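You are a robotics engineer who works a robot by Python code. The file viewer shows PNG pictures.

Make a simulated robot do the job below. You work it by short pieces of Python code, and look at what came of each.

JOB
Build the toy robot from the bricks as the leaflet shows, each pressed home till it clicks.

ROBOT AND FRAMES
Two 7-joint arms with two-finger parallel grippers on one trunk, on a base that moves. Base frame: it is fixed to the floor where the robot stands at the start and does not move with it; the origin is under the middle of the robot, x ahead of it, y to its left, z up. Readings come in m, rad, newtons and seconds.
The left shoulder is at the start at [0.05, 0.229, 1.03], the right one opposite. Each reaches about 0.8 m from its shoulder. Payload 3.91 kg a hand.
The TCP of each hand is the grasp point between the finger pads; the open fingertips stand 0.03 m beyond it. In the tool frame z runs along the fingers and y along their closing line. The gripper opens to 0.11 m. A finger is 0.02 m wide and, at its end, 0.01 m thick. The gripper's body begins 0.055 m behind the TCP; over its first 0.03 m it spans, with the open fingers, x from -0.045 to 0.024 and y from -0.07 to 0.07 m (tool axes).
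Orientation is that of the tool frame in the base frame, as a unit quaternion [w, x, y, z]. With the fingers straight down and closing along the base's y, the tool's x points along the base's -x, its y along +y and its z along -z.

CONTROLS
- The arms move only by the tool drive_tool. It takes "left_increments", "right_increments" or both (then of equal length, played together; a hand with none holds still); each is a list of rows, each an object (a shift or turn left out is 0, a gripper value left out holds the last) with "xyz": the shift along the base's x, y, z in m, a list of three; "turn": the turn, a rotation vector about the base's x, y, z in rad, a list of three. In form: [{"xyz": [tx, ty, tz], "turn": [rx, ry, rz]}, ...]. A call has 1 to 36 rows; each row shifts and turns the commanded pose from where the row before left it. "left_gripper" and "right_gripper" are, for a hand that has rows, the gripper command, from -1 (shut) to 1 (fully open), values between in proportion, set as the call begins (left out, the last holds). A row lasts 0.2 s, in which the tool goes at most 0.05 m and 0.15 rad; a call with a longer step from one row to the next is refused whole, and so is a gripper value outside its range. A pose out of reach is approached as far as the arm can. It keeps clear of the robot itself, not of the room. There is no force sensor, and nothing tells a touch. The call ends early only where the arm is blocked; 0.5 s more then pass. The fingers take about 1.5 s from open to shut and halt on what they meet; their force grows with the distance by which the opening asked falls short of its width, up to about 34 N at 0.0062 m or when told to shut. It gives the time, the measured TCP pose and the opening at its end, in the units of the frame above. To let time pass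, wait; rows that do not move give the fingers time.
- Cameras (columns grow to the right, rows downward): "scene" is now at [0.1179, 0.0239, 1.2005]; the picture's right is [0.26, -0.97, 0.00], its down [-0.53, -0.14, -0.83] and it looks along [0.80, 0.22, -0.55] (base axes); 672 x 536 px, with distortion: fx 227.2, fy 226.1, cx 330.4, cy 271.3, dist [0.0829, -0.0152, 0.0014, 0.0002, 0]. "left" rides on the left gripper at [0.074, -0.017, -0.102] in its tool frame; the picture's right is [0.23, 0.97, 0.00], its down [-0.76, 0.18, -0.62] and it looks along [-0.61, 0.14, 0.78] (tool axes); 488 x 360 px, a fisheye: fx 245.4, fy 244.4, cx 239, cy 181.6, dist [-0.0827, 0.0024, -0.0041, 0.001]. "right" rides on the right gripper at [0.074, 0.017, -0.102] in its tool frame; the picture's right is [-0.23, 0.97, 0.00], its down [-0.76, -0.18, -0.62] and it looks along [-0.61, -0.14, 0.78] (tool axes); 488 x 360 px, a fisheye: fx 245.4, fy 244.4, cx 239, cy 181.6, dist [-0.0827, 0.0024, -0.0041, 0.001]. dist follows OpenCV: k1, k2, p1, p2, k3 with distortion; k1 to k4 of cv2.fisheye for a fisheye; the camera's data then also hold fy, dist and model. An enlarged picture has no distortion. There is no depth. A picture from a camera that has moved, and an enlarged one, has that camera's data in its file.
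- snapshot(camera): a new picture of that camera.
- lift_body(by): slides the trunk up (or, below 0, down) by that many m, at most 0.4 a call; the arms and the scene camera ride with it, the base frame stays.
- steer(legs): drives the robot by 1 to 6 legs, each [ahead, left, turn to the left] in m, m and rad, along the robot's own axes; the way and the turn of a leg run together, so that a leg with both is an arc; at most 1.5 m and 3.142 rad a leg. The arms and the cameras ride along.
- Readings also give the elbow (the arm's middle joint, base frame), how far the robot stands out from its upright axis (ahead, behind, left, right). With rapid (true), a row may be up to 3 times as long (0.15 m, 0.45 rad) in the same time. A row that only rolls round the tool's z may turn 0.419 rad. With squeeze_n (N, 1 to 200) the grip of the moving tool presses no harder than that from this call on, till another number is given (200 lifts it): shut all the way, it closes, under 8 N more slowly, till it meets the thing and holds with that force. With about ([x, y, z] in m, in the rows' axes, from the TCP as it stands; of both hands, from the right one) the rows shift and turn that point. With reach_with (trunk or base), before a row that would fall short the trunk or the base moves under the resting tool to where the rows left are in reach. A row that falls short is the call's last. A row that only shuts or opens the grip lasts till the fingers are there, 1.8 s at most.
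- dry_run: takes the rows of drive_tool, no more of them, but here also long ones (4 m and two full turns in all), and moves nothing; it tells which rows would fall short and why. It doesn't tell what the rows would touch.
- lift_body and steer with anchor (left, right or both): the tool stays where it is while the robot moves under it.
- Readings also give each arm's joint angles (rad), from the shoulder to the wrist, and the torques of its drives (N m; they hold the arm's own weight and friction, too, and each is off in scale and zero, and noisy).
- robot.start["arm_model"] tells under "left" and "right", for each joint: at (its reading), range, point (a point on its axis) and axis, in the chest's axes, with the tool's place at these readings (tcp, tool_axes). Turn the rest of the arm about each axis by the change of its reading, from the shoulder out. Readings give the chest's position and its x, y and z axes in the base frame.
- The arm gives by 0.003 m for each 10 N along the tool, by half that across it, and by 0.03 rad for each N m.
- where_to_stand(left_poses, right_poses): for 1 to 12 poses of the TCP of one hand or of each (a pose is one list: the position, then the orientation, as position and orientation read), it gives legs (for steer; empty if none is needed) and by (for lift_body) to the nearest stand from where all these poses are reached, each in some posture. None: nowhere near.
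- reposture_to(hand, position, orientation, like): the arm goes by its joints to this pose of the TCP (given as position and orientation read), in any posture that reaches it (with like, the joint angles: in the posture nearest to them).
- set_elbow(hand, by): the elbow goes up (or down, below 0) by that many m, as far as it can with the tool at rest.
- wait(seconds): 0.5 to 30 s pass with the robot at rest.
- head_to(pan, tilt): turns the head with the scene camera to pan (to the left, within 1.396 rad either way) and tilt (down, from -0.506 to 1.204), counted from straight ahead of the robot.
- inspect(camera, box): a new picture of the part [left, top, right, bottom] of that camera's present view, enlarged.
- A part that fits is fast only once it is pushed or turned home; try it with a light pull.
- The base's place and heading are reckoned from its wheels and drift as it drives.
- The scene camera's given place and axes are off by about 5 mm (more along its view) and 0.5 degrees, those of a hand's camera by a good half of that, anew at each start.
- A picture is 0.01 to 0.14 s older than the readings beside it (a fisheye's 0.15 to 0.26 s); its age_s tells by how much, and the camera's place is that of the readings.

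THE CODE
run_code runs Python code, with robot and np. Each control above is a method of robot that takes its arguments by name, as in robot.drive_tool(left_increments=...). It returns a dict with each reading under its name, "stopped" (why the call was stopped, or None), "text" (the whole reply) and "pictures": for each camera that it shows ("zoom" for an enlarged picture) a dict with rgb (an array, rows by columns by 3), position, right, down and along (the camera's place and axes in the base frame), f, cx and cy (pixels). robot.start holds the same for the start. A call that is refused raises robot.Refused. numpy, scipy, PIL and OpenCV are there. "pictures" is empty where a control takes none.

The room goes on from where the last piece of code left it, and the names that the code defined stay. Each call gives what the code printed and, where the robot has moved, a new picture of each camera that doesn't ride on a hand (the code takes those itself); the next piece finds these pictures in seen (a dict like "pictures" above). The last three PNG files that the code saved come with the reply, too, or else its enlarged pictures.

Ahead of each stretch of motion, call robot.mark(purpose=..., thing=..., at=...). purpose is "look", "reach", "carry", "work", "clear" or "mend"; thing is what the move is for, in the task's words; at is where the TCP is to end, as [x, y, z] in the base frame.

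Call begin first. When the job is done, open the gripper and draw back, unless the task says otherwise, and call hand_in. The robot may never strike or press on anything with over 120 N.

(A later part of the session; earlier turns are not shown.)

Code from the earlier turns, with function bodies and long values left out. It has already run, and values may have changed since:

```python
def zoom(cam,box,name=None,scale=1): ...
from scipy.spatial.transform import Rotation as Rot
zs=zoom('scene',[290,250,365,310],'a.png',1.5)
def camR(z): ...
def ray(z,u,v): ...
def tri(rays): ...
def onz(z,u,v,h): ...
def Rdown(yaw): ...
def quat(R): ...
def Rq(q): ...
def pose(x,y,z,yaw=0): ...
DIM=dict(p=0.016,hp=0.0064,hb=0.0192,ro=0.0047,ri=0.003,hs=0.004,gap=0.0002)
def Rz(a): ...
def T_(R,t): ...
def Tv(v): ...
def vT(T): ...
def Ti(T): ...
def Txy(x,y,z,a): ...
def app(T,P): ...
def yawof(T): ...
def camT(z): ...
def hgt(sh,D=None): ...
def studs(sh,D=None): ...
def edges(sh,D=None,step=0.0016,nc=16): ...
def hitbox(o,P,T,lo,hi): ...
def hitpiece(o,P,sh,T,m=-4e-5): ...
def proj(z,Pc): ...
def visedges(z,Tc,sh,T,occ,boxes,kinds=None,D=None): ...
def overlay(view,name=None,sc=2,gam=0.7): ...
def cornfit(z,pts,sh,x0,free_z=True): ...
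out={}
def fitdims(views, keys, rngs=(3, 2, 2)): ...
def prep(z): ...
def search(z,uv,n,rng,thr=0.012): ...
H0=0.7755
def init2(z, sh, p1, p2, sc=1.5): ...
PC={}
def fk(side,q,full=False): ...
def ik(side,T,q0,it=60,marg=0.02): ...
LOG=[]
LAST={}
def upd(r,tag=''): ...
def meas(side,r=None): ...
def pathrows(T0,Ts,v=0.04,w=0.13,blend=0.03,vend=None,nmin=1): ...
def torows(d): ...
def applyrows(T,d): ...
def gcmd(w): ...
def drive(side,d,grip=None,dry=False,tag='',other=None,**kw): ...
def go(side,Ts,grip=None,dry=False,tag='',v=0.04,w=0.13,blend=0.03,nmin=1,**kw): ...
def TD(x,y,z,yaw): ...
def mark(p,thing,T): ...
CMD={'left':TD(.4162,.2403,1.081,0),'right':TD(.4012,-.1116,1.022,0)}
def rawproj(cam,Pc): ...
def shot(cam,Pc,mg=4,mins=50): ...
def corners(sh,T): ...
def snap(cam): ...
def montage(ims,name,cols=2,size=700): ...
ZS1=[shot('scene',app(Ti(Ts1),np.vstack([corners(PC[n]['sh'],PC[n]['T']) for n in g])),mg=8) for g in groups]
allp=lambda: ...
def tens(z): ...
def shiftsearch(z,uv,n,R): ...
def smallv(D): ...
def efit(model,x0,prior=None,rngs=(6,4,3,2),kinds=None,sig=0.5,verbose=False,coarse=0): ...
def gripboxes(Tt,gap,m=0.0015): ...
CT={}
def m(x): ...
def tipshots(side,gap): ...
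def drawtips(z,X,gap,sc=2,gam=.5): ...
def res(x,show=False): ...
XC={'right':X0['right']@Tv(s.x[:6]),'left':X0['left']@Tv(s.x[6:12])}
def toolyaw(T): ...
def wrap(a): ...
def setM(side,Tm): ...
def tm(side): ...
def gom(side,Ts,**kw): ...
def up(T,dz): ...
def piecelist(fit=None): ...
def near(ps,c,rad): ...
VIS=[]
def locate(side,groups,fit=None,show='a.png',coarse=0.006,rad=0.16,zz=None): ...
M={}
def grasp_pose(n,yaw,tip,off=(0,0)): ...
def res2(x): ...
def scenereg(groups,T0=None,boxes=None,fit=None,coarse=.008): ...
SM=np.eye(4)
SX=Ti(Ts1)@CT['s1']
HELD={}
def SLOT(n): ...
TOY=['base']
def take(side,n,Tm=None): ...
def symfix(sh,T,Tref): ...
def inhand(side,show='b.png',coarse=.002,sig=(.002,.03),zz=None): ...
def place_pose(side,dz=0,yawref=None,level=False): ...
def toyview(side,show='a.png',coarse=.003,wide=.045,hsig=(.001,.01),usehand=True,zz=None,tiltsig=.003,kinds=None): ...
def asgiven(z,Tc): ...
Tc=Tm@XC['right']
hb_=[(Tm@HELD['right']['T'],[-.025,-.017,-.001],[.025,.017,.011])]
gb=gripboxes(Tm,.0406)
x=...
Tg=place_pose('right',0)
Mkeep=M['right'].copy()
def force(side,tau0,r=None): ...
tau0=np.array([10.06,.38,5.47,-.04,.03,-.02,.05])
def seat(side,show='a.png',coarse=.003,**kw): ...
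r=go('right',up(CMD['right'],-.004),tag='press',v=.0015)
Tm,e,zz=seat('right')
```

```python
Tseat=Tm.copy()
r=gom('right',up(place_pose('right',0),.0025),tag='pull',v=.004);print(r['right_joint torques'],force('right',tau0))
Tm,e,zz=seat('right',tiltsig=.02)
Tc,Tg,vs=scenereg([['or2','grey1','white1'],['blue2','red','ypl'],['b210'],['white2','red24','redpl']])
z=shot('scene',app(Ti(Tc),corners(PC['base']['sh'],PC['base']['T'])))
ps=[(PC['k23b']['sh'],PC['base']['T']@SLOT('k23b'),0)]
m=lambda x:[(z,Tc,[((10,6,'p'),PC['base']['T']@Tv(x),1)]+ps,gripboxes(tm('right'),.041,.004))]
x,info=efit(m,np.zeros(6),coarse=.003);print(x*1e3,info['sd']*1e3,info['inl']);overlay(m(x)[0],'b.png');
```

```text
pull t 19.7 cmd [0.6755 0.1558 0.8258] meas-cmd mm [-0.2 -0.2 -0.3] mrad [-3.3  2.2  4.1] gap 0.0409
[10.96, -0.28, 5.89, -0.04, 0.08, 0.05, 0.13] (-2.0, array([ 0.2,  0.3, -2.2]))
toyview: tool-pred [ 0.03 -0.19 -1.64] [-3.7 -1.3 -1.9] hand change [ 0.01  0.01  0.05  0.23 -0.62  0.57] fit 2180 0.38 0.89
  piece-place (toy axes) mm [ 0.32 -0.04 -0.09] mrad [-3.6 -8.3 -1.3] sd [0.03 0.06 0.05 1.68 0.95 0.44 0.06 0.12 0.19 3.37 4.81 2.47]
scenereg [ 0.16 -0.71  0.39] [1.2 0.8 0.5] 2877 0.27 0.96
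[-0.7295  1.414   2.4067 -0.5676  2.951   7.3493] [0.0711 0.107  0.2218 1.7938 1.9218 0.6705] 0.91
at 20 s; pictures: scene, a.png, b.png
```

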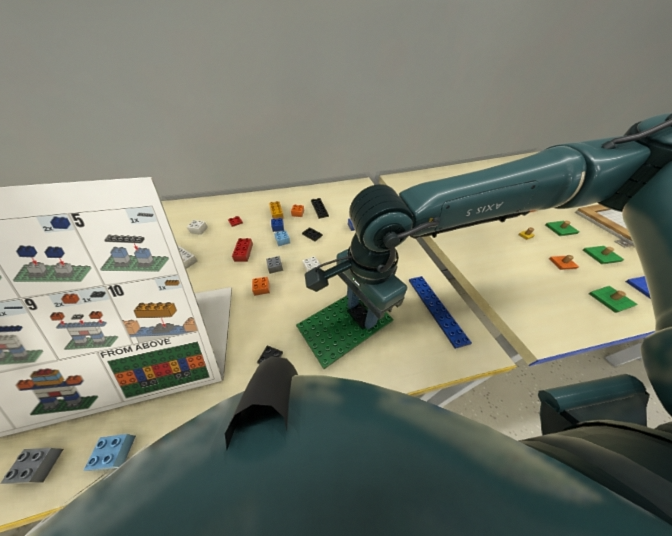

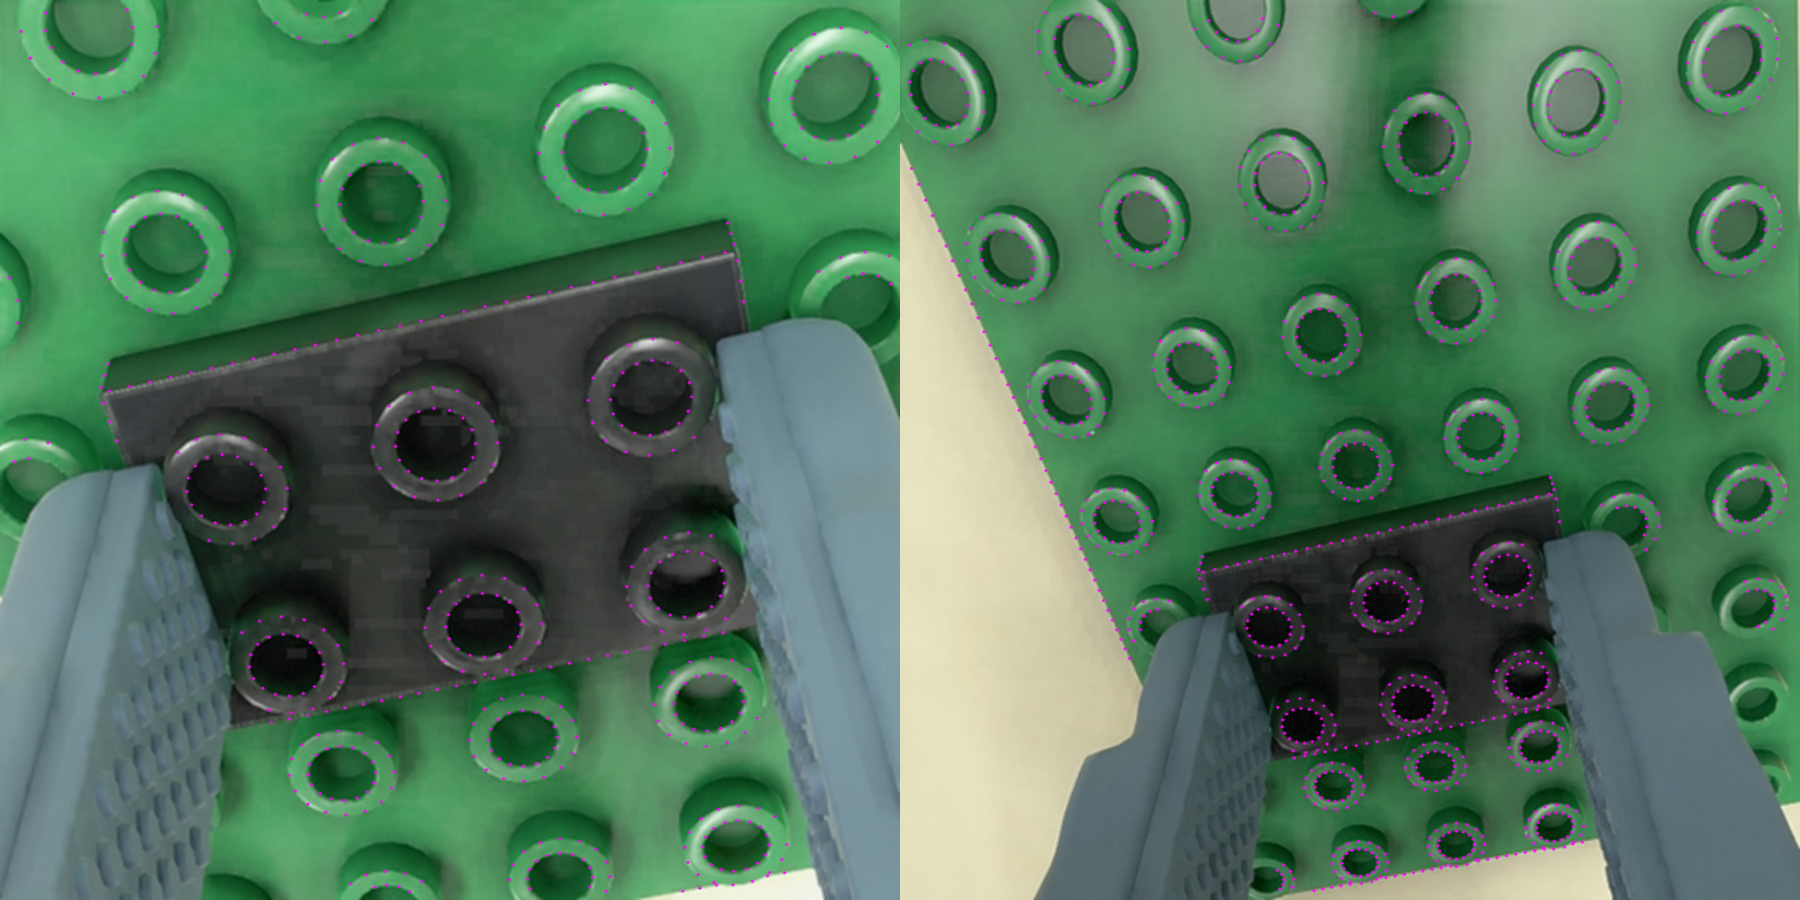

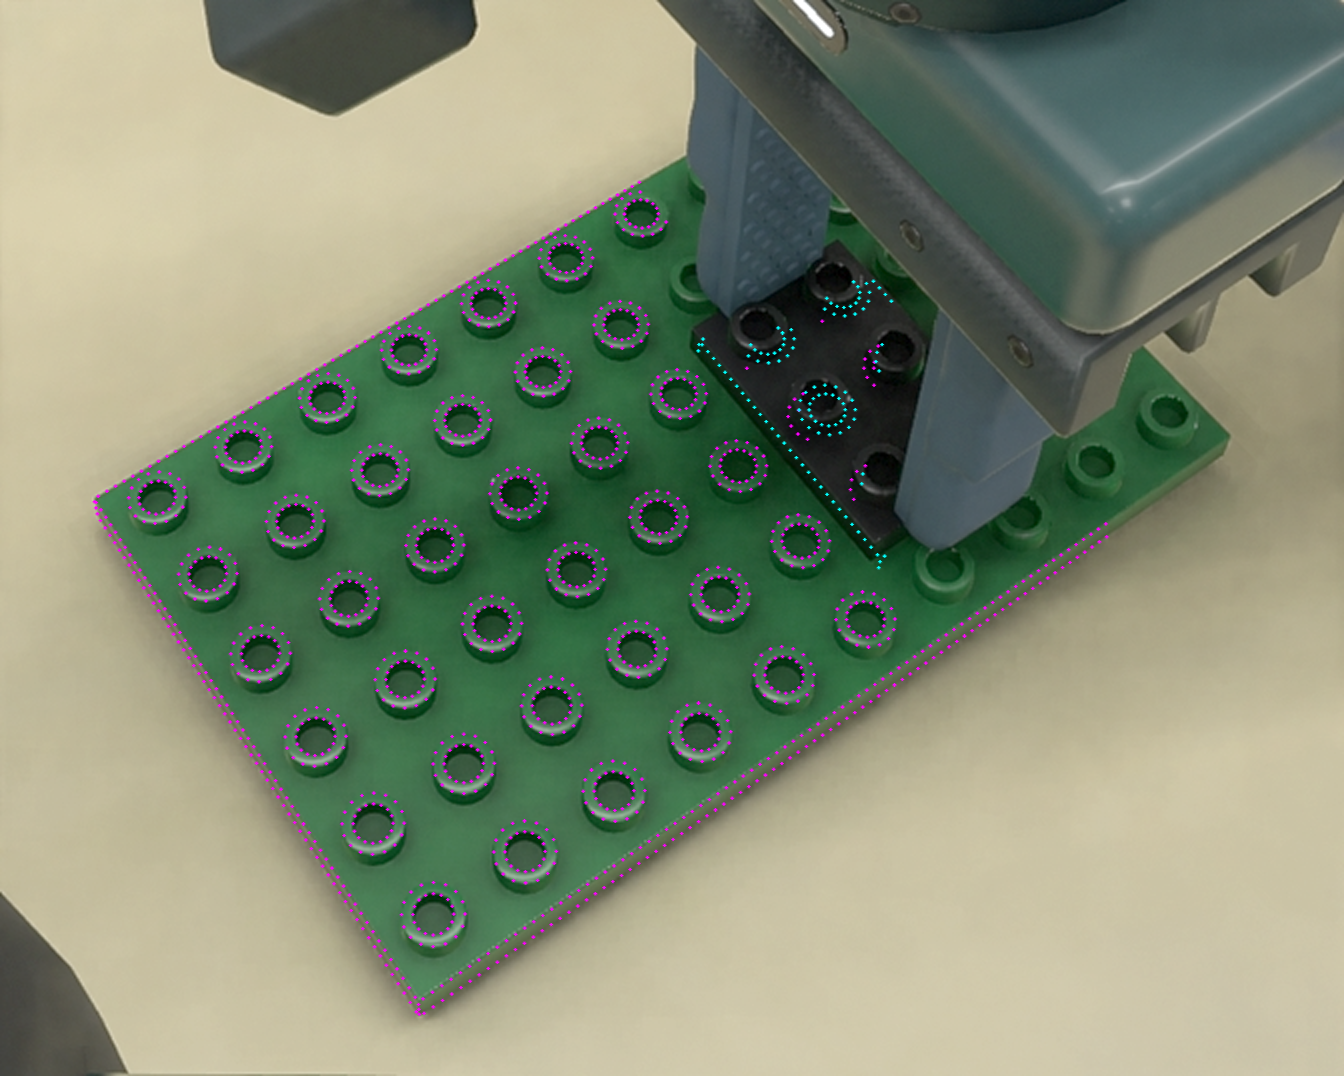

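```python
LIB8=r'''
NAME=dict(k23a='black 2x3 plate',k23b='black 2x3 plate',grey1='grey 2x2 brick',greyF='grey 2x2 brick',blue1='blue 2x2 brick',blue2='blue 2x2 brick',k26='black 2x6 plate',white1='white 2x2 brick',white2='white 2x2 brick',red='red 2x2 brick',w26='white 2x6 brick',b210='blue 2x10 plate',or1='orange 2x2 brick',or2='orange 2x2 brick',k22='black 2x2 plate',yel='yellow 2x4 brick',lb1='light blue 2x2 brick',lbF='light blue 2x2 brick',ypl='yellow 2x4 plate',redpl='red 2x2 plate')
def settoy(T):
    PC['base']['T']=T
    for n in TOY[1:]: PC[n]['T']=T@SLOT(n)
def toytop(): return max(PC[n]['T'][2,3]+hgt(PC[n]['sh'])+.0045 for n in TOY)
def setdown(side,dz,width):
    n=HELD[side]['n']
    if dz>0: go(side,up(CMD[side],-dz),tag='set down',v=.004)
    mark('clear',NAME[n],up(CMD[side],.03))
    drive(side,np.zeros((1,6)),grip=gcmd(width),tag='open')
    PC[n]['held']=False;TOY.append(n);settoy(PC['base']['T']);del HELD[side]
def armboxes(side):
    q=LAST[side+'_joint angles'];Tt,p,a=fk(side,q,True);W=tm(side)@Ti(Tt);p=app(W,p);B=[]
    for i,j,rad in((1,3,.07),(3,5,.06),(5,6,.06)):
        d=p[j]-p[i];L=np.linalg.norm(d);d=d/L;u=np.cross(d,[.3,.5,.1]);u/=np.linalg.norm(u)
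        B.append((T_(np.c_[u,np.cross(d,u),d],p[i]),[-rad,-rad,-rad],[rad,rad,L+rad]))
    B.append((tm(side),[.02,-.04,-.16],[.11,.04,-.085]))
    return B+gripboxes(tm(side),LAST[side+'_finger_gap'],.003)
def freegroups():
    G=[['or2','grey1','white1','k23b'],['blue2','red','ypl'],['b210'],['white2','red24','redpl'],['yel','or1','blue1','lb1','k23a','k26']]
    G=[[n for n in g if n not in TOY and not PC[n].get('held')] for g in G];return [g for g in G if g]
def toyreg(show='c.png',G=None,coarse=.005):
    global SM
    bx=armboxes('right')+armboxes('left')
    Tc,Tg,vs=scenereg(G or freegroups(),boxes=bx);SM=Tc@Ti(SX)@Ti(Tg)
    z=shot('scene',app(Ti(Tc),np.vstack([corners(PC[n]['sh'],PC[n]['T']) for n in TOY])),mg=5);B=PC['base']['T']
    m=lambda x:[(z,Tc,[(PC[n]['sh'],B@Txy(x[0],x[1],0,x[2])@(SLOT(n) if n!='base' else np.eye(4)),1) for n in TOY],bx)]
    x,info=efit(m,np.zeros(3),coarse=coarse,prior=lambda x:x/np.array([.01,.01,.05]))
    print('toy moved',np.round(x*1e3,2),info['n'],info['inl'])
    if info['inl']>.6 and info['n']>300: settoy(B@Txy(x[0],x[1],0,x[2]))
    if show: overlay(m(x)[0],show,sc=1.5)
    return z
def approach(side,n,yaw,tip,width,hov=.016,via=(),lift=None,off=(0,0),**kw):
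    G=grasp_pose(n,yaw,tip,off);T0=tm(side);hz=PC[n]['T'][2,3]+hgt(PC[n]['sh'])+hov+.03
    Hv=up(G,hz-G[2,3]);zt=lift if lift is not None else max(toytop()+.03+.025,H0+.03+.06)
    way=([up(T0,zt-T0[2,3])] if zt>T0[2,3]+.005 else [])+list(via)+[up(G,max(H0+.03+.065,hz+.025)-G[2,3]),Hv]
    r=gom(side,way,dry=True,blend=.025,**kw)
    if 'short' in r['text']: raise RuntimeError('short')
    mark('reach',NAME[n],M[side]@G);PICK.update(side=side,n=n,yaw=yaw,tip=tip,off=off)
    r=gom(side,way,grip=gcmd(width),tag='hover '+n,blend=.025,**kw)
PICK={}
def look_pick(others=(),show='a.png',coarse=.006):
    n=PICK['n'];return locate(PICK['side'],[[n]]+([[n]+list(others)] if others else []),show=show,coarse=coarse,fit=[k for k in PC if k not in TOY])
def grab(squeeze,show='b.png',tol=.0015):
    side,n=PICK['side'],PICK['n'];G=grasp_pose(n,PICK['yaw'],PICK['tip'],PICK['off'])
    e=np.linalg.norm(G[:2,3]-tm(side)[:2,3])
    gom(side,[up(G,(tm(side)[2,3]-G[2,3])*.7),G] if e>.002 else G,tag='down',v=.012,blend=.003)
    Tm,zz=locate(side,[[n]],fit=[n],show=None,coarse=.002)
    d=Tm[:3,3]-G[:3,3]
    if np.linalg.norm(d[:2])>.002 or abs(d[2])>tol:
        gom(side,G,tag='trim');Tm,zz=locate(side,[[n]],fit=[n],show=None,coarse=.002)
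    drive(side,np.zeros((1,6)),grip=-1,squeeze_n=squeeze,tag='close')
    take(side,n,Tm);inhand(side,show=show)
'''
exec(LIB8)
setdown('right',.0023,.047)
settoy(PC['base']['T']@Txy(-.0005,.0005,0,.007))
approach('right','k23a',yawof(PC['k23a']['T'])+np.pi/2,.0066,.0435)
look_pick(['white1','grey1'] and ['lb1']);toyreg();
```

```text
set down t 20.4 cmd [0.6755 0.1558 0.8235] meas-cmd mm [-0.7 -0.9 -0.8] mrad [-3.3  2.2  4.1] gap 0.0409
open t 20.9 cmd [0.6755 0.1558 0.8235] meas-cmd mm [-0.9 -0.3 -0.2] mrad [-1.7  1.1  1.3] gap 0.047
dry 10 every row is in reach
hover k23a t 23.4 cmd [0.948  0.2127 0.832 ] meas-cmd mm [-1.8 -2.8 -1.6] mrad [-0.1  4.5 -1.4] gap 0.0439
locate: map-pred mm [0.64 0.35 2.04] mrad [0.8 2.8 3.8] sd [0.07 0.05 0.06 1.09 1.45 0.49] 1291 0.4 0.88 tips above table 24.1
scenereg [-0.02 -0.35  0.29] [0.6 0.3 0.1] 5408 0.3 0.96
toy moved [-0.04  0.57 -0.28] 3051 0.9
at 23 s; pictures: scene, a.png, c.png
```

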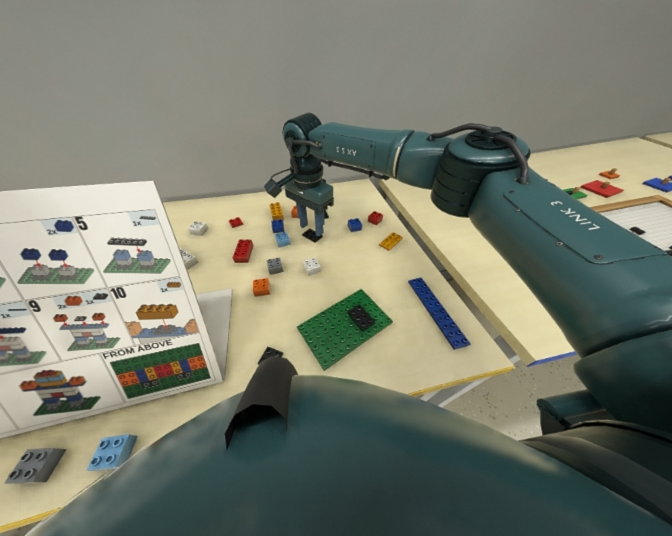

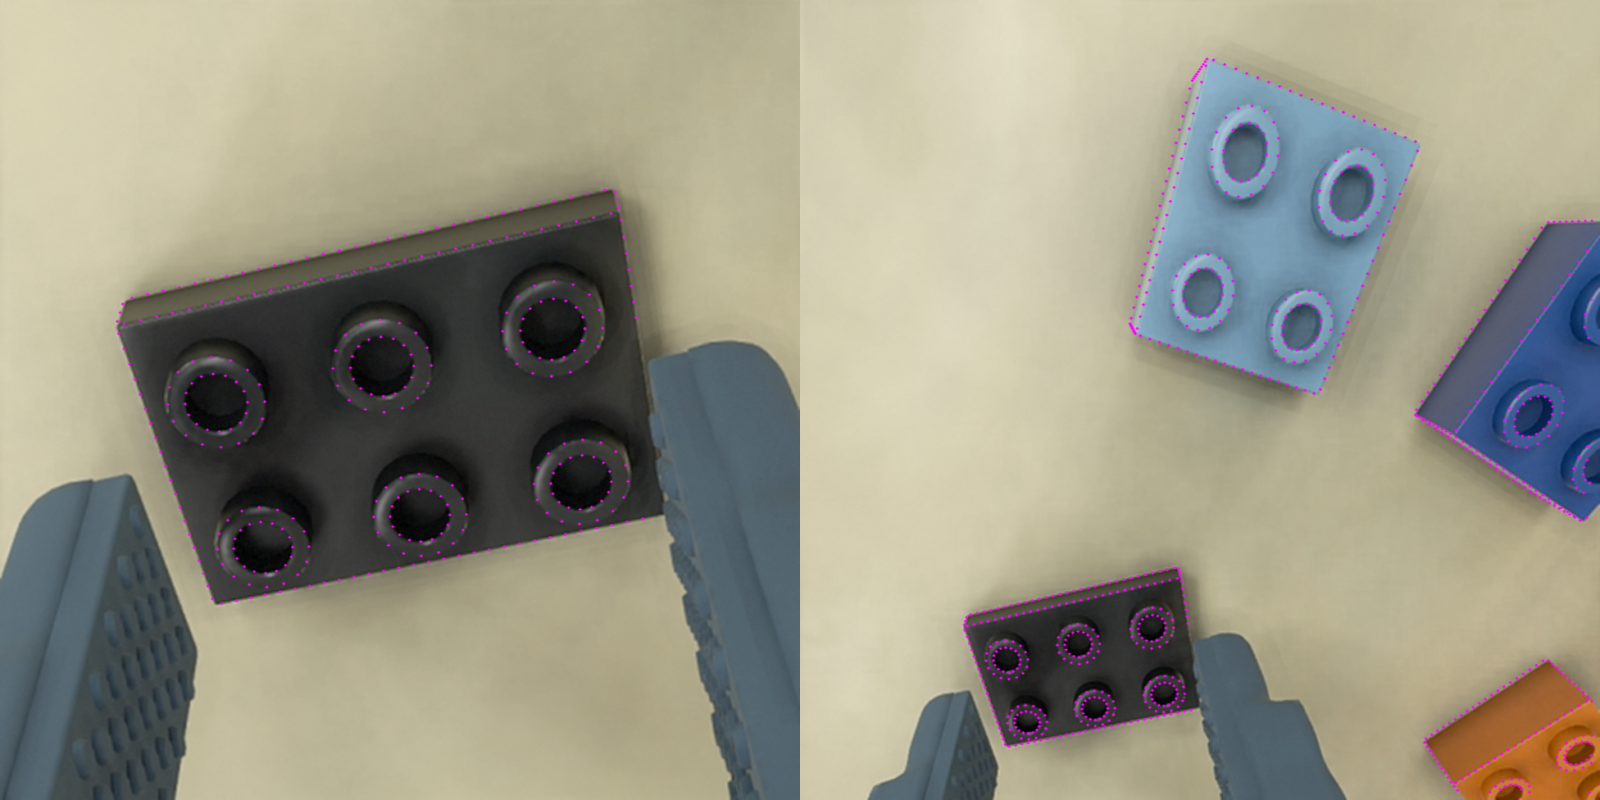

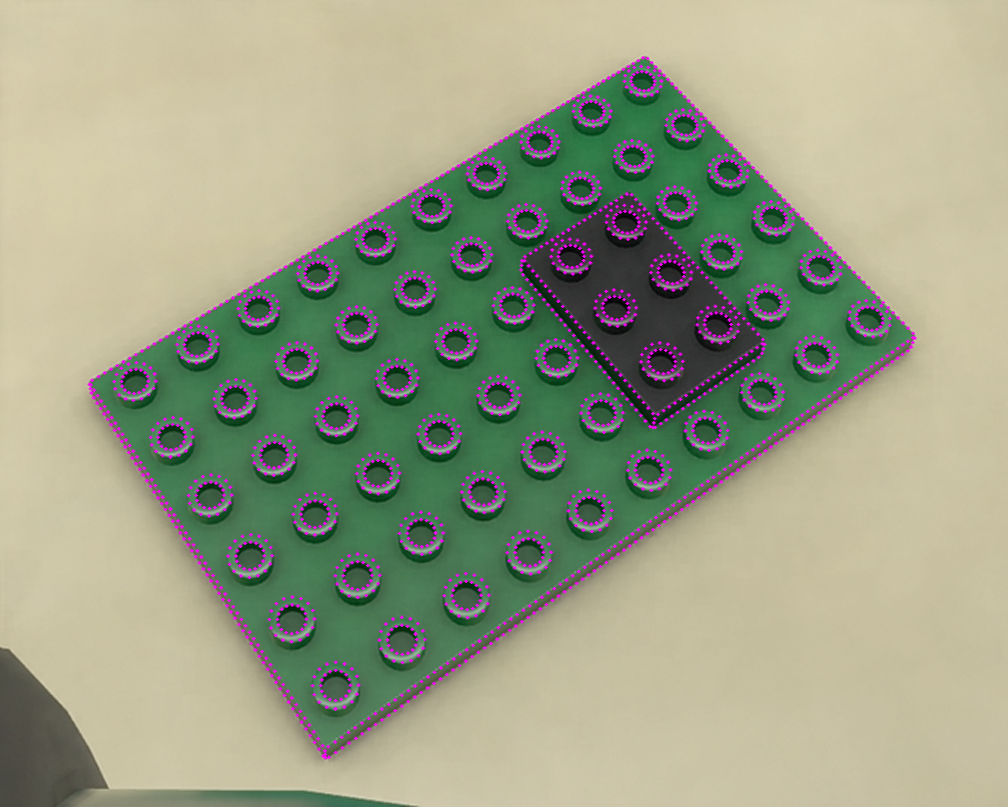

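```python
LIB9=r'''
TAU={}
def carry(side,hov=.009,via=(),lift=None,shift=(0,0),yawref=None,dry=False,**kw):
    n=HELD[side]['n'];P1=place_pose(side,hov,yawref);P1[:3,3]+=PC['base']['T'][:3,:3]@np.r_[shift,0];T0=tm(side)
    low=HELD[side]['T'][2,3];zt=max(toytop()+low+.02,P1[2,3]+.015)
    z1=lift if lift is not None else max(H0+low+.05,T0[2,3])
    way=([up(T0,z1-T0[2,3])] if z1>T0[2,3]+.005 else [])+list(via)
    d=way[-1][:2,3]-P1[:2,3] if way else T0[:2,3]-P1[:2,3];L=np.linalg.norm(d);zl=way[-1][2,3] if way else T0[2,3]
    if zt>zl+.01 and L>.16:
        A=up(P1,zt-P1[2,3]);A[:2,3]+=d/L*.13;Rl=(way[-1] if way else T0)[:3,:3]
        A[:3,:3]=Rot.from_rotvec(Rot.from_matrix(Rl@P1[:3,:3].T).as_rotvec()*.13/L).as_matrix()@P1[:3,:3];way.append(A)
    way+=[up(P1,zt-P1[2,3]),P1]
    r=gom(side,way,dry=True,blend=.02,v=.035,**kw)
    if 'short' in r['text']: raise RuntimeError('short')
    if dry: return way
    mark('carry',NAME[n],M[side]@place_pose(side,0,yawref))
    r=gom(side,way,tag='carry '+n,blend=.02,v=.035,**kw);TAU[side]=np.array(r[side+'_joint torques'])
def look_place(side,coarse=.004,**kw):
    inhand(side,show=None)
    Tm,e,zz=toyview(side,coarse=coarse,**kw);setM(side,Tm);return e
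BIAS=np.array([0.0002,0,0])
def press(side,over,yawref=None,direct=False,**kw):
    n=HELD[side]['n'];Tg=place_pose(side,0,yawref);Tg[:3,3]+=PC['base']['T'][:3,:3]@BIAS
    mark('work',NAME[n],M[side]@Tg);T0=tm(side)
    d1=pathrows(CMD[side],[M[side]@up(Tg,min(.0062,T0[2,3]-Tg[2,3]))],v=.004)
    d2=pathrows(applyrows(CMD[side],d1),[M[side]@up(Tg,-over)],v=.003)
    r=drive(side,np.vstack([d1,d2]),tag='press');print('  force',force(side,TAU[side]))
    Tm,e,zz=seat(side,**kw);return e
def pull(side,dz=.0025,yawref=None,**kw):
    Tg=place_pose(side,0,yawref);T=CMD[side].copy();T[2,3]=(M[side]@Tg)[2,3]+dz
    r=go(side,T,tag='pull',v=.005);print('  force',force(side,TAU[side]))
    Tm,e,zz=seat(side,**kw);return e
'''
exec(LIB9)
grab(18)
carry('right')
e=look_place('right')
```

```text
down t 24.1 cmd [0.9474 0.2124 0.8145] meas-cmd mm [ 0.1 -1.2  1.8] mrad [-1.8  0.9  0.6] gap 0.0439
locate: map-pred mm [1.22 0.17 1.98] mrad [1.  0.7 0.9] sd [0.11 0.09 0.19 2.74 2.4  2.  ] 325 0.33 0.87 tips above table 8.6
trim t 24.5 cmd [0.9462 0.2122 0.8125] meas-cmd mm [ 1.1 -1.1  3.7] mrad [0.  0.  1.5] gap 0.0439
locate: map-pred mm [1.12 0.21 0.62] mrad [ 0.7 -0.  -0.8] sd [0.11 0.08 0.19 2.73 2.38 1.97] 328 0.33 0.88 tips above table 7.2
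close t 25.3 cmd [0.9462 0.2122 0.8125] meas-cmd mm [ 0.8 -1.2  3.9] mrad [ 1.  -2.7  3.3] gap 0.0411
inhand: bottom centre in tool mm [ 0.47 -0.04 37.23] mrad [ 4.7 -0.   1. ] change [-0.98  0.06 -0.01 -0.48 -4.2  -1.87] sd [0.07 0.12 0.19 3.66 6.33 3.12] 315 0.32 0.87
dry 12 every row is in reach
carry k23a t 28.1 cmd [0.6486 0.2154 0.8276] meas-cmd mm [-0.3 -2.  -0.8] mrad [ 1.7 -1.1  1.4] gap 0.0411
inhand: bottom centre in tool mm [ 0.45 -0.16 37.4 ] mrad [9.  0.1 3.5] change [ 0.12  0.01 -0.17 -0.12 -4.3  -2.48] sd [0.08 0.13 0.21 4.27 6.91 3.38] 307 0.46 0.82
toyview: tool-pred [-1.25 -1.39  2.34] [2.2 1.  3.3] hand change [ 0.01  0.03 -0.07  0.18 -0.21  0.24] fit 2132 0.35 0.87
  piece-place (toy axes) mm [ 0.75 -1.83 11.11] mrad [-9.3  2.3  1.1] sd [0.04 0.07 0.07 1.57 1.08 0.5  0.06 0.11 0.17 3.47 5.02 2.5 ]
at 28 s; pictures: scene, b.png, a.png
```

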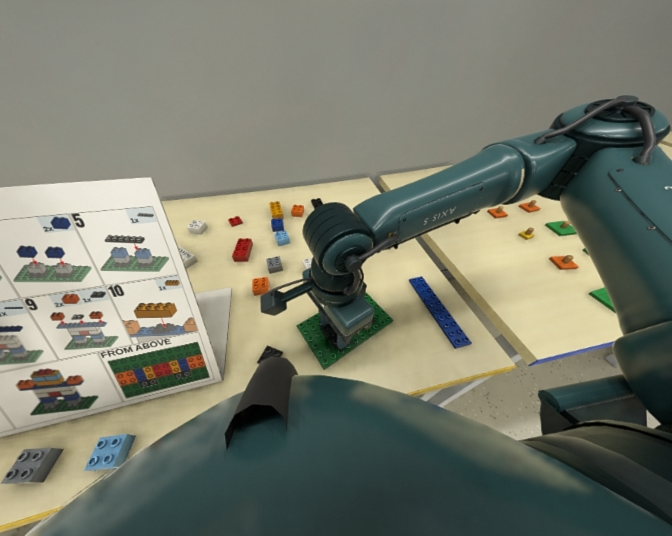

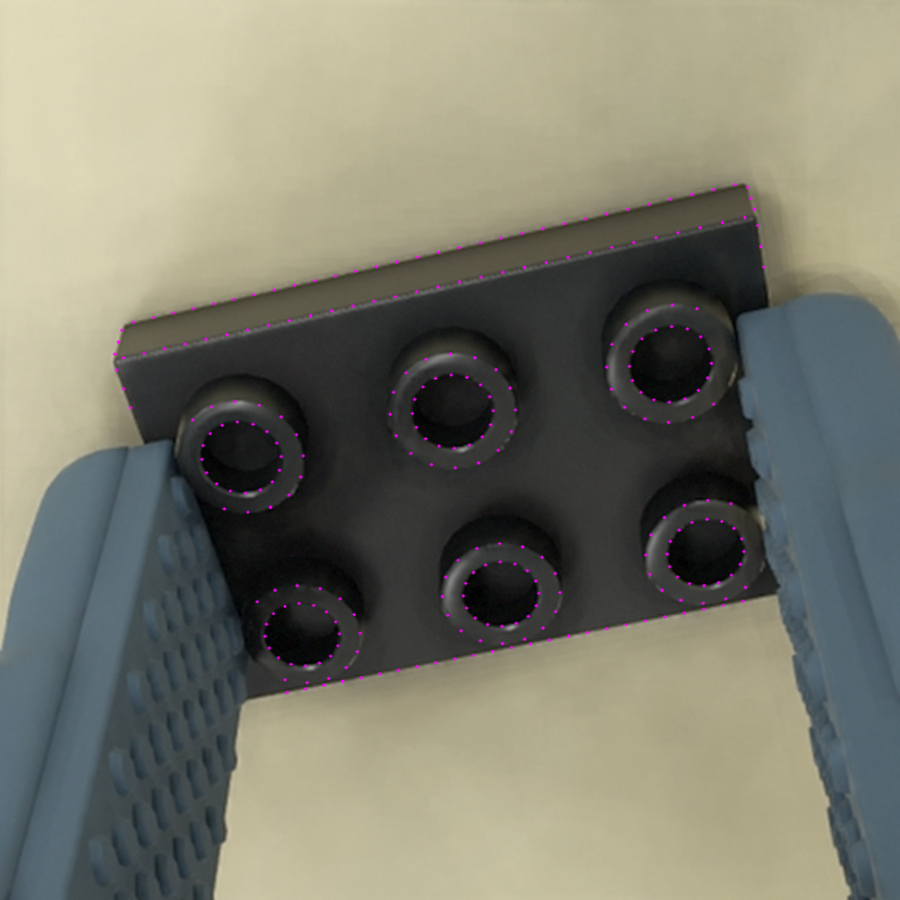

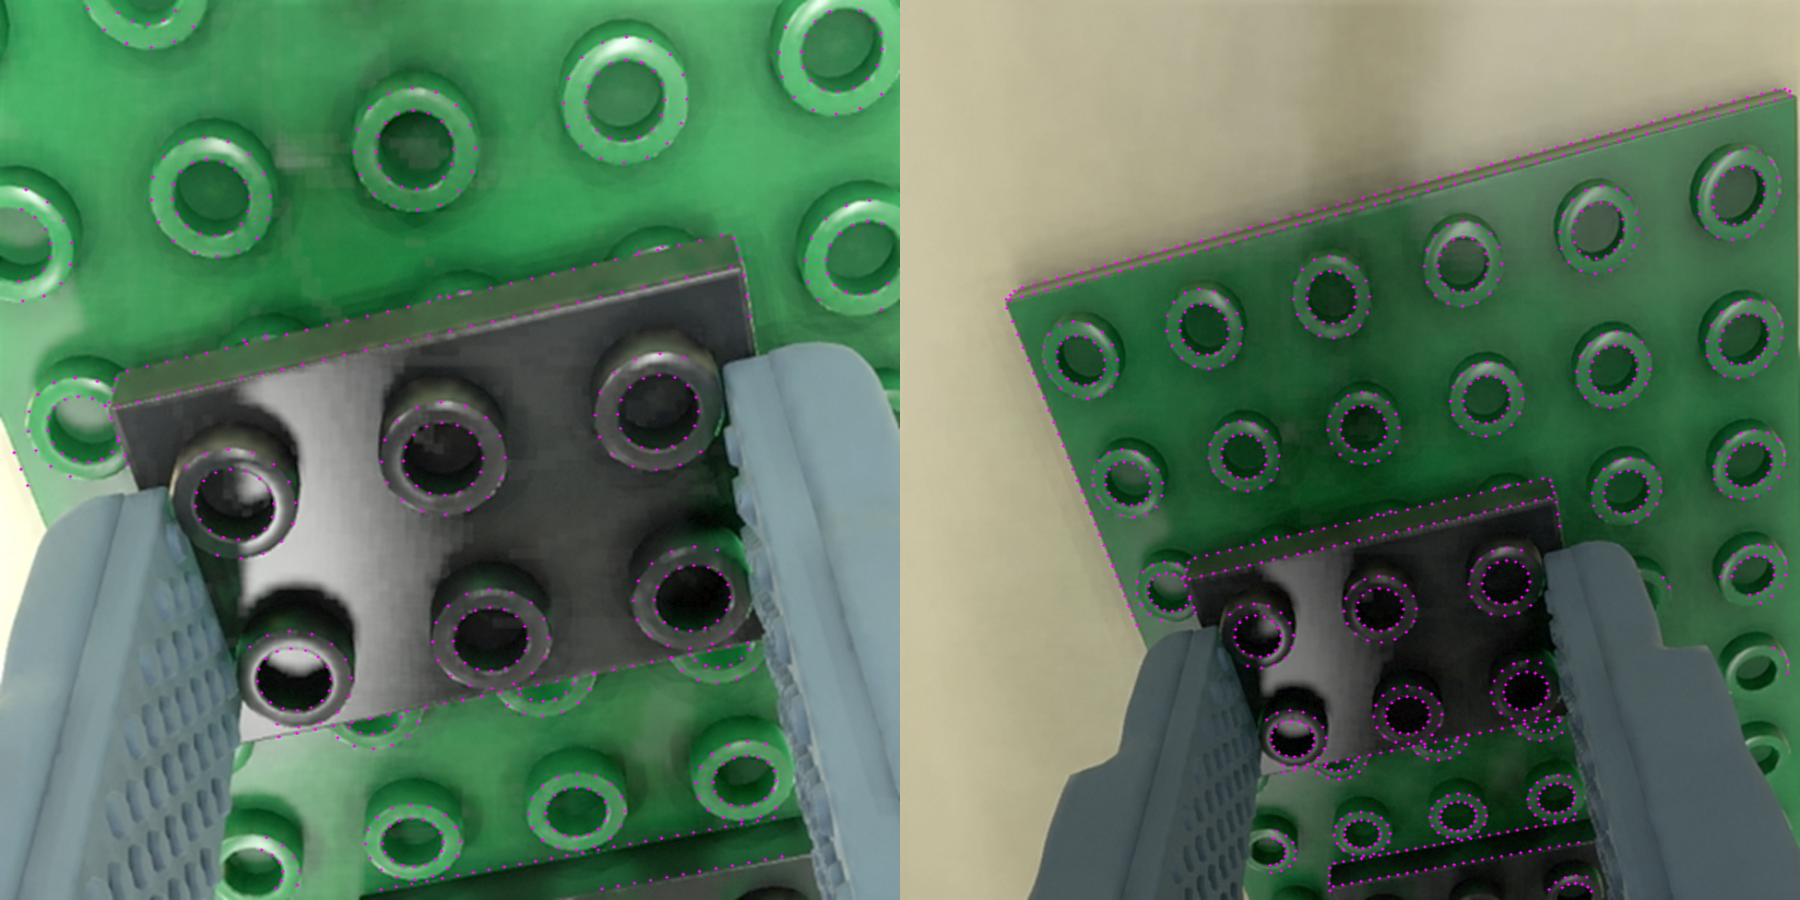

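```python
def fine(side,h=.0058,tol=.0006,yawref=None,shift=(0,0),**kw):
    for i in range(3):
        T=place_pose(side,h,yawref);T[:3,3]+=PC['base']['T'][:3,:3]@(BIAS+np.r_[shift,0])
        r=gom(side,T,tag='centre',v=.005);TAU[side]=(TAU[side]+np.array(r[side+'_joint torques']))/2
        Tm,e,zz=toyview(side,coarse=.0015,**kw);setM(side,Tm)
        if np.linalg.norm(e[:2]-BIAS[:2]-shift)<tol: return e
    raise RuntimeError('not centred')
e=fine('right',show=None)
e=press('right',.008)
if abs(e[2])<.0006: e=pull('right',show='b.png')
```

```text
centre t 28.6 cmd [0.6501 0.2167 0.8223] meas-cmd mm [-1.7 -3.3  4.4] mrad [ 1.7 -1.1  4.1] gap 0.0411
toyview: tool-pred [-1.87 -0.13 -1.93] [ 1.6 -0.9 -0.2] hand change [-0.    0.01  0.19  2.74  1.66 -0.78] fit 2022 0.33 0.9
  piece-place (toy axes) mm [-0.43 -1.72  4.06] mrad [-6.1 -1.8 -0.9] sd [0.04 0.06 0.06 1.59 1.07 0.51 0.06 0.11 0.17 3.45 5.07 2.53]
centre t 29.3 cmd [0.6519 0.2168 0.824 ] meas-cmd mm [-1.4 -2.2  2.1] mrad [ 1.7 -1.1  3.2] gap 0.0411
toyview: tool-pred [-1.84 -0.12 -1.74] [ 1.2 -0.6 -1.1] hand change [-0.02 -0.02  0.07  1.7   2.03  0.84] fit 2034 0.32 0.9
  piece-place (toy axes) mm [-0.46 -1.68  4.12] mrad [-4.5 -3.7 -0.2] sd [0.04 0.06 0.06 1.59 1.06 0.5  0.06 0.11 0.17 3.39 4.98 2.47]
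centre t 30.0 cmd [0.6538 0.2169 0.8257] meas-cmd mm [-2.  -2.4  1.1] mrad [ 3.3 -2.2  3. ] gap 0.0411
toyview: tool-pred [-1.81 -0.12 -1.69] [ 1.5 -0.6  0.7] hand change [ 0.    0.02 -0.04 -0.24  0.32  0.2 ] fit 2035 0.32 0.9
  piece-place (toy axes) mm [-0.42 -1.68  4.07] mrad [-4.  -3.2  0.9] sd [0.04 0.06 0.06 1.58 1.07 0.5  0.06 0.11 0.17 3.42 5.01 2.49]
Traceback (most recent call last):
  File "code31", line 8, in <module>
    e=fine('right',show=None)
  File "code31", line 7, in fine
    raise RuntimeError('not centred')
RuntimeError: not centred
at 30 s; pictures: scene, 167_zoom.png, 169_zoom.png, 170_zoom.png
```

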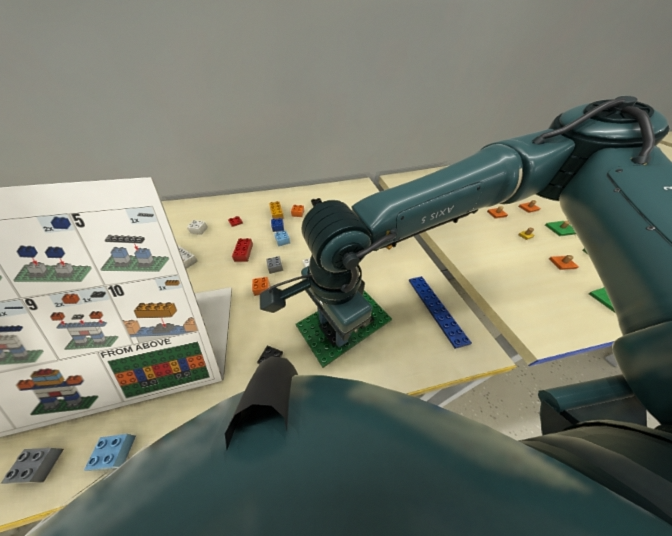

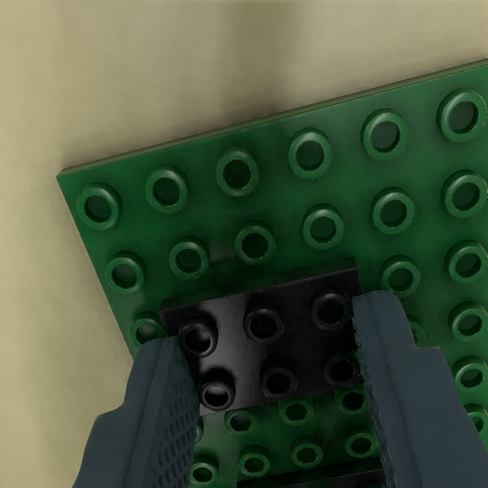

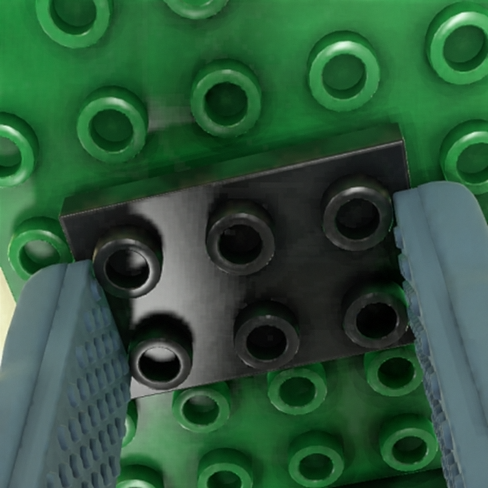

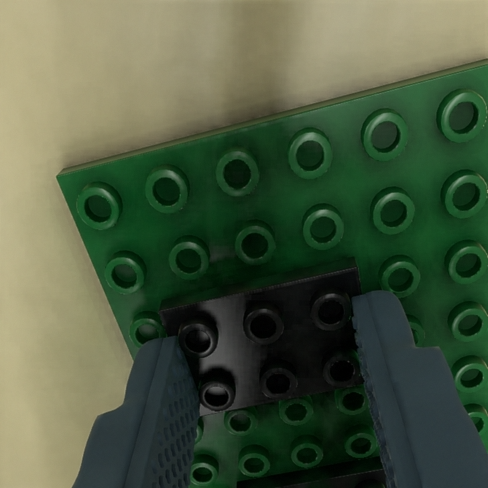

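```python
for v in VIS:
    print(v['t'],'vis-meas',np.round((v['Tm'][:3,3]-v['meas'][:3,3])*1e3,1),'vis-cmd',np.round((v['Tm'][:3,3]-v['cmd'][:3,3])*1e3,1),'viscam-given',np.round(((v['Tm']@XC['right'])[:3,3]-v['given'][:3,3])*1e3,1))
z=shot('right',app(Ti(XC['right']),corners((3,2,'p'),HELD['right']['T'])));print(z['age_s'])
toyreg();print(force('right',np.array(LOG[-4][1]['right_joint torques'])))
```

```text
11.5 vis-meas [ 3.1  4.3 -2.2] vis-cmd [ 2.4  3.  -4.8] viscam-given [ 3.   5.1 -0.2]
11.5 vis-meas [ 2.9  4.  -3.1] vis-cmd [ 2.2  2.6 -5.6] viscam-given [ 3.   4.6 -1. ]
12.2 vis-meas [ 2.4  2.3 -1.9] vis-cmd [ 2.2  2.7 -3.2] viscam-given [3.  4.7 0.6]
12.2 vis-meas [ 2.6  2.3 -1.8] vis-cmd [ 2.4  2.6 -3. ] viscam-given [3.4 4.4 0.8]
12.9 vis-meas [ 2.9  3.3 -4.6] vis-cmd [ 2.4  2.6 -3.5] viscam-given [ 4.   5.3 -0. ]
13.6 vis-meas [ 2.7  2.9 -5.3] vis-cmd [ 2.2  2.2 -4.2] viscam-given [ 3.3  4.1 -2.1]
15.8 vis-meas [ 3.6  3.9 -0.6] vis-cmd [ 1.   2.  -2.6] viscam-given [1.5 4.1 1.8]
16.6 vis-meas [ 2.4  2.6 -2.8] vis-cmd [ 1.1  1.7 -4.4] viscam-given [ 3.   4.7 -2.4]
17.5 vis-meas [ 1.6  3.3 -3.3] vis-cmd [1.1 1.4 2.6] viscam-given [ 2.7  4.3 -0.3]
18.6 vis-meas [ 0.4  3.6 -4.9] vis-cmd [1.1 1.4 3.3] viscam-given [ 0.7  2.3 -2. ]
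19.7 vis-meas [ 1.3  1.8 -6.8] vis-cmd [ 1.1  1.5 -7. ] viscam-given [ 0.9  2.7 -4.5]
23.4 vis-meas [ 3.7  3.9 -0.8] vis-cmd [ 1.9  1.1 -2.4] viscam-given [1.6 2.6 0.2]
24.1 vis-meas [ 3.   2.4 -2.2] vis-cmd [ 3.1  1.3 -0.4] viscam-given [3.3 3.5 0.8]
24.5 vis-meas [ 3.1  2.6 -3.5] vis-cmd [4.3 1.5 0.2] viscam-given [ 3.7  3.9 -0.5]
28.1 vis-meas [3.3 2.  3.4] vis-cmd [3.  0.  2.6] viscam-given [2.8 2.2 6.5]
28.6 vis-meas [ 2.8  3.1 -3.8] vis-cmd [ 1.1 -0.1  0.7] viscam-given [ 2.2  3.5 -0.7]
29.3 vis-meas [ 0.7  2.  -3.2] vis-cmd [-0.7 -0.2 -1.1] viscam-given [-0.4  1.8 -1.8]
30.0 vis-meas [-0.6  2.  -3.9] vis-cmd [-2.5 -0.3 -2.8] viscam-given [-1.6  2.3 -1. ]
0.204
scenereg [-0.22  0.36 -0.21] [-0.7 -0.6  0. ] 2317 0.26 0.97
toy moved [ 0.02  3.75 -0.47] 385 0.9
(2.0, array([-0.9,  0.3,  2.2]))
at 30 s; pictures: c.png
```

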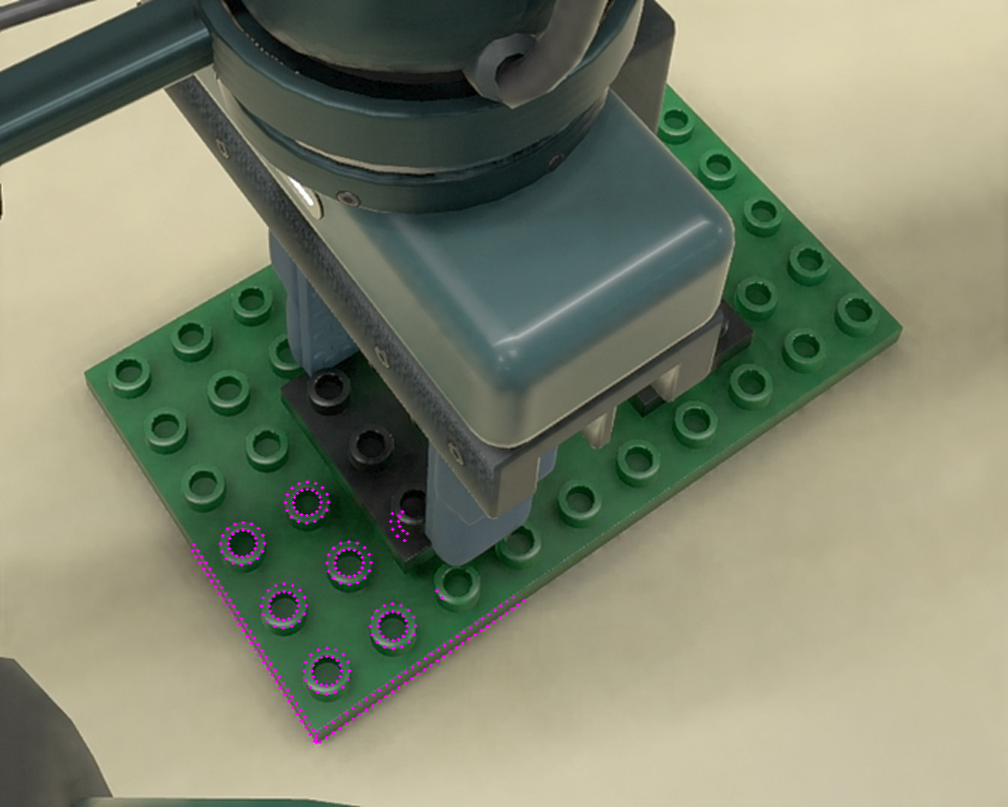

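```python
def go(side,Ts,grip=None,dry=False,tag='',v=0.04,w=0.13,blend=0.03,nmin=1,settle=None,**kw):
    if not isinstance(Ts,list): Ts=[Ts]
    d=pathrows(CMD[side],Ts,v,w,blend,nmin=nmin)
    if settle is None: settle=2 if np.linalg.norm(d[-1,:3])>.006 else 1
    return drive(side,np.vstack([d,np.zeros((settle,6))]),grip,dry,tag,**kw)
Tm,e,zz=toyview('right',coarse=.005,show=None);setM('right',Tm)
M['right'][2,3]+=.0017
T=place_pose('right',.0068);T[:3,3]+=PC['base']['T'][:3,:3]@BIAS
mark('mend','black 2x3 plate',M['right']@T)
r=go('right',[up(CMD['right'],.004),M['right']@T],tag='lift and centre',v=.003,blend=.001)
TAU['right']=np.array(r['right_joint torques'])
Tm,e,zz=toyview('right',coarse=.002);setM('right',Tm)
```

```text
toyview: tool-pred [ 3.47  1.43 -0.04] [ 1.7 -0.8 -0.5] hand change [ 0.    0.01  0.01  0.24 -0.42 -0.42] fit 2104 0.33 0.9
  piece-place (toy axes) mm [-0.4  -1.68  4.04] mrad [-4.2 -3.3  0.5] sd [0.04 0.06 0.06 1.54 1.05 0.49 0.06 0.11 0.18 3.57 5.16 2.56]
lift and centre t 30.8 cmd [0.6556 0.217  0.8302] meas-cmd mm [-1.  -1.7  0.3] mrad [ 1.7 -1.1  3.4] gap 0.0411
toyview: tool-pred [0.13 0.53 0.48] [ 1.9 -0.8  0.4] hand change [-0.02 -0.   -0.04 -0.22  0.22  1.03] fit 2104 0.33 0.89
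  piece-place (toy axes) mm [-0.29  0.39  7.24] mrad [-3.9 -2.8  1.4] sd [0.04 0.07 0.06 1.59 1.05 0.49 0.06 0.11 0.18 3.5  5.07 2.47]
at 31 s; pictures: scene, a.png
```

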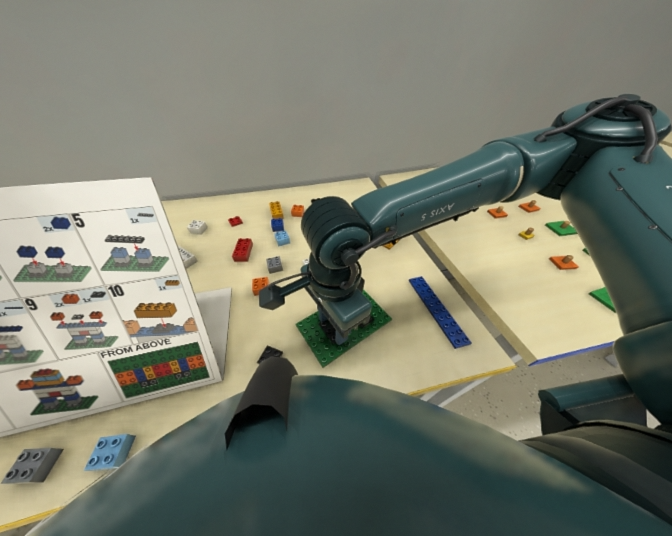

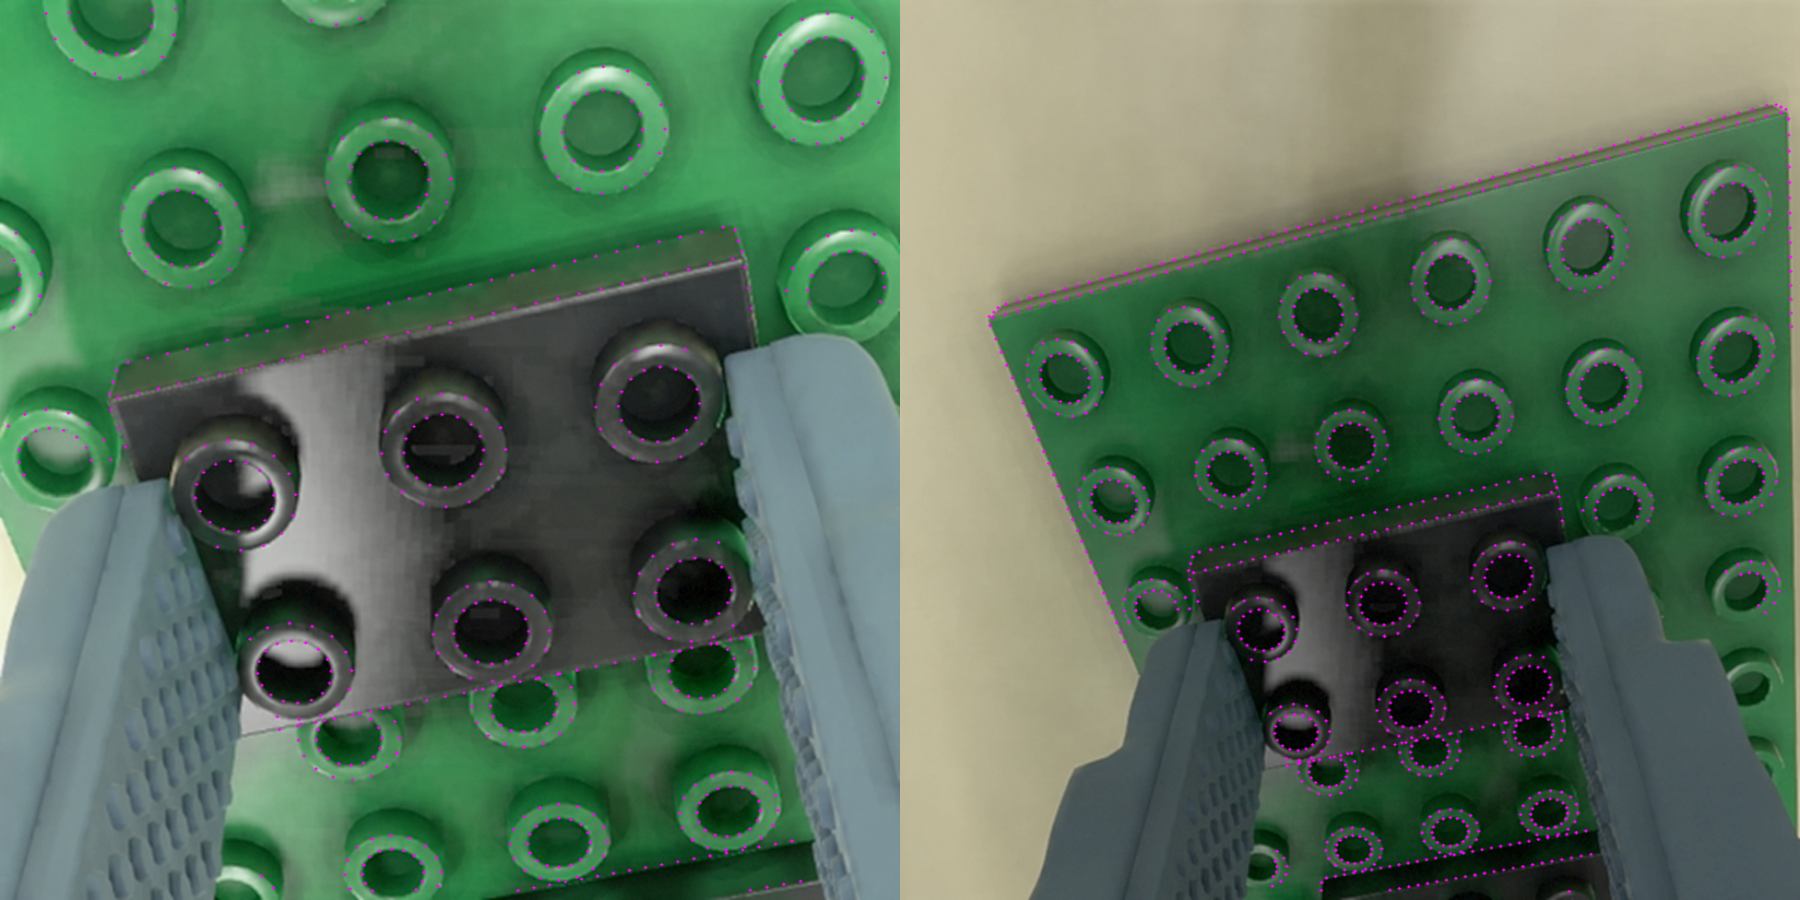

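```python
def press(side,over,yawref=None,h1=.0065,**kw):
    n=HELD[side]['n'];Tg=place_pose(side,0,yawref);Tg[:3,3]+=PC['base']['T'][:3,:3]@BIAS
    mark('work',NAME[n],M[side]@Tg);T0=tm(side)
    d1=pathrows(CMD[side],[M[side]@up(Tg,min(h1,T0[2,3]-Tg[2,3]))],v=.004)
    d2=pathrows(applyrows(CMD[side],d1),[M[side]@up(Tg,-over)],v=.003)
    r=drive(side,np.vstack([d1,d2,np.zeros((1,6))]),tag='press');print('  force',force(side,TAU[side]))
    Tm,e,zz=seat(side,**kw);return e
e=press('right',.008)
if abs(e[2])<.0006: e=pull('right',show='b.png')
```

```text
press t 32.5 cmd [0.6554 0.2165 0.8149] meas-cmd mm [-1.  -1.4 11.2] mrad [0.  0.  4.9] gap 0.0411
  force (24.4, array([-3.5, -3.8, 28.3]))
toyview: tool-pred [ 1.02 -0.46  2.38] [ 1.  -0.5  2. ] hand change [ 0.03 -0.    0.09  0.11 -1.27  0.14] fit 2136 0.33 0.9
  piece-place (toy axes) mm [0.79 0.76 3.97] mrad [-5.8 -3.7  2.2] sd [0.04 0.06 0.06 1.51 1.04 0.48 0.06 0.11 0.18 3.42 5.06 2.5 ]
at 33 s; pictures: scene, a.png
```

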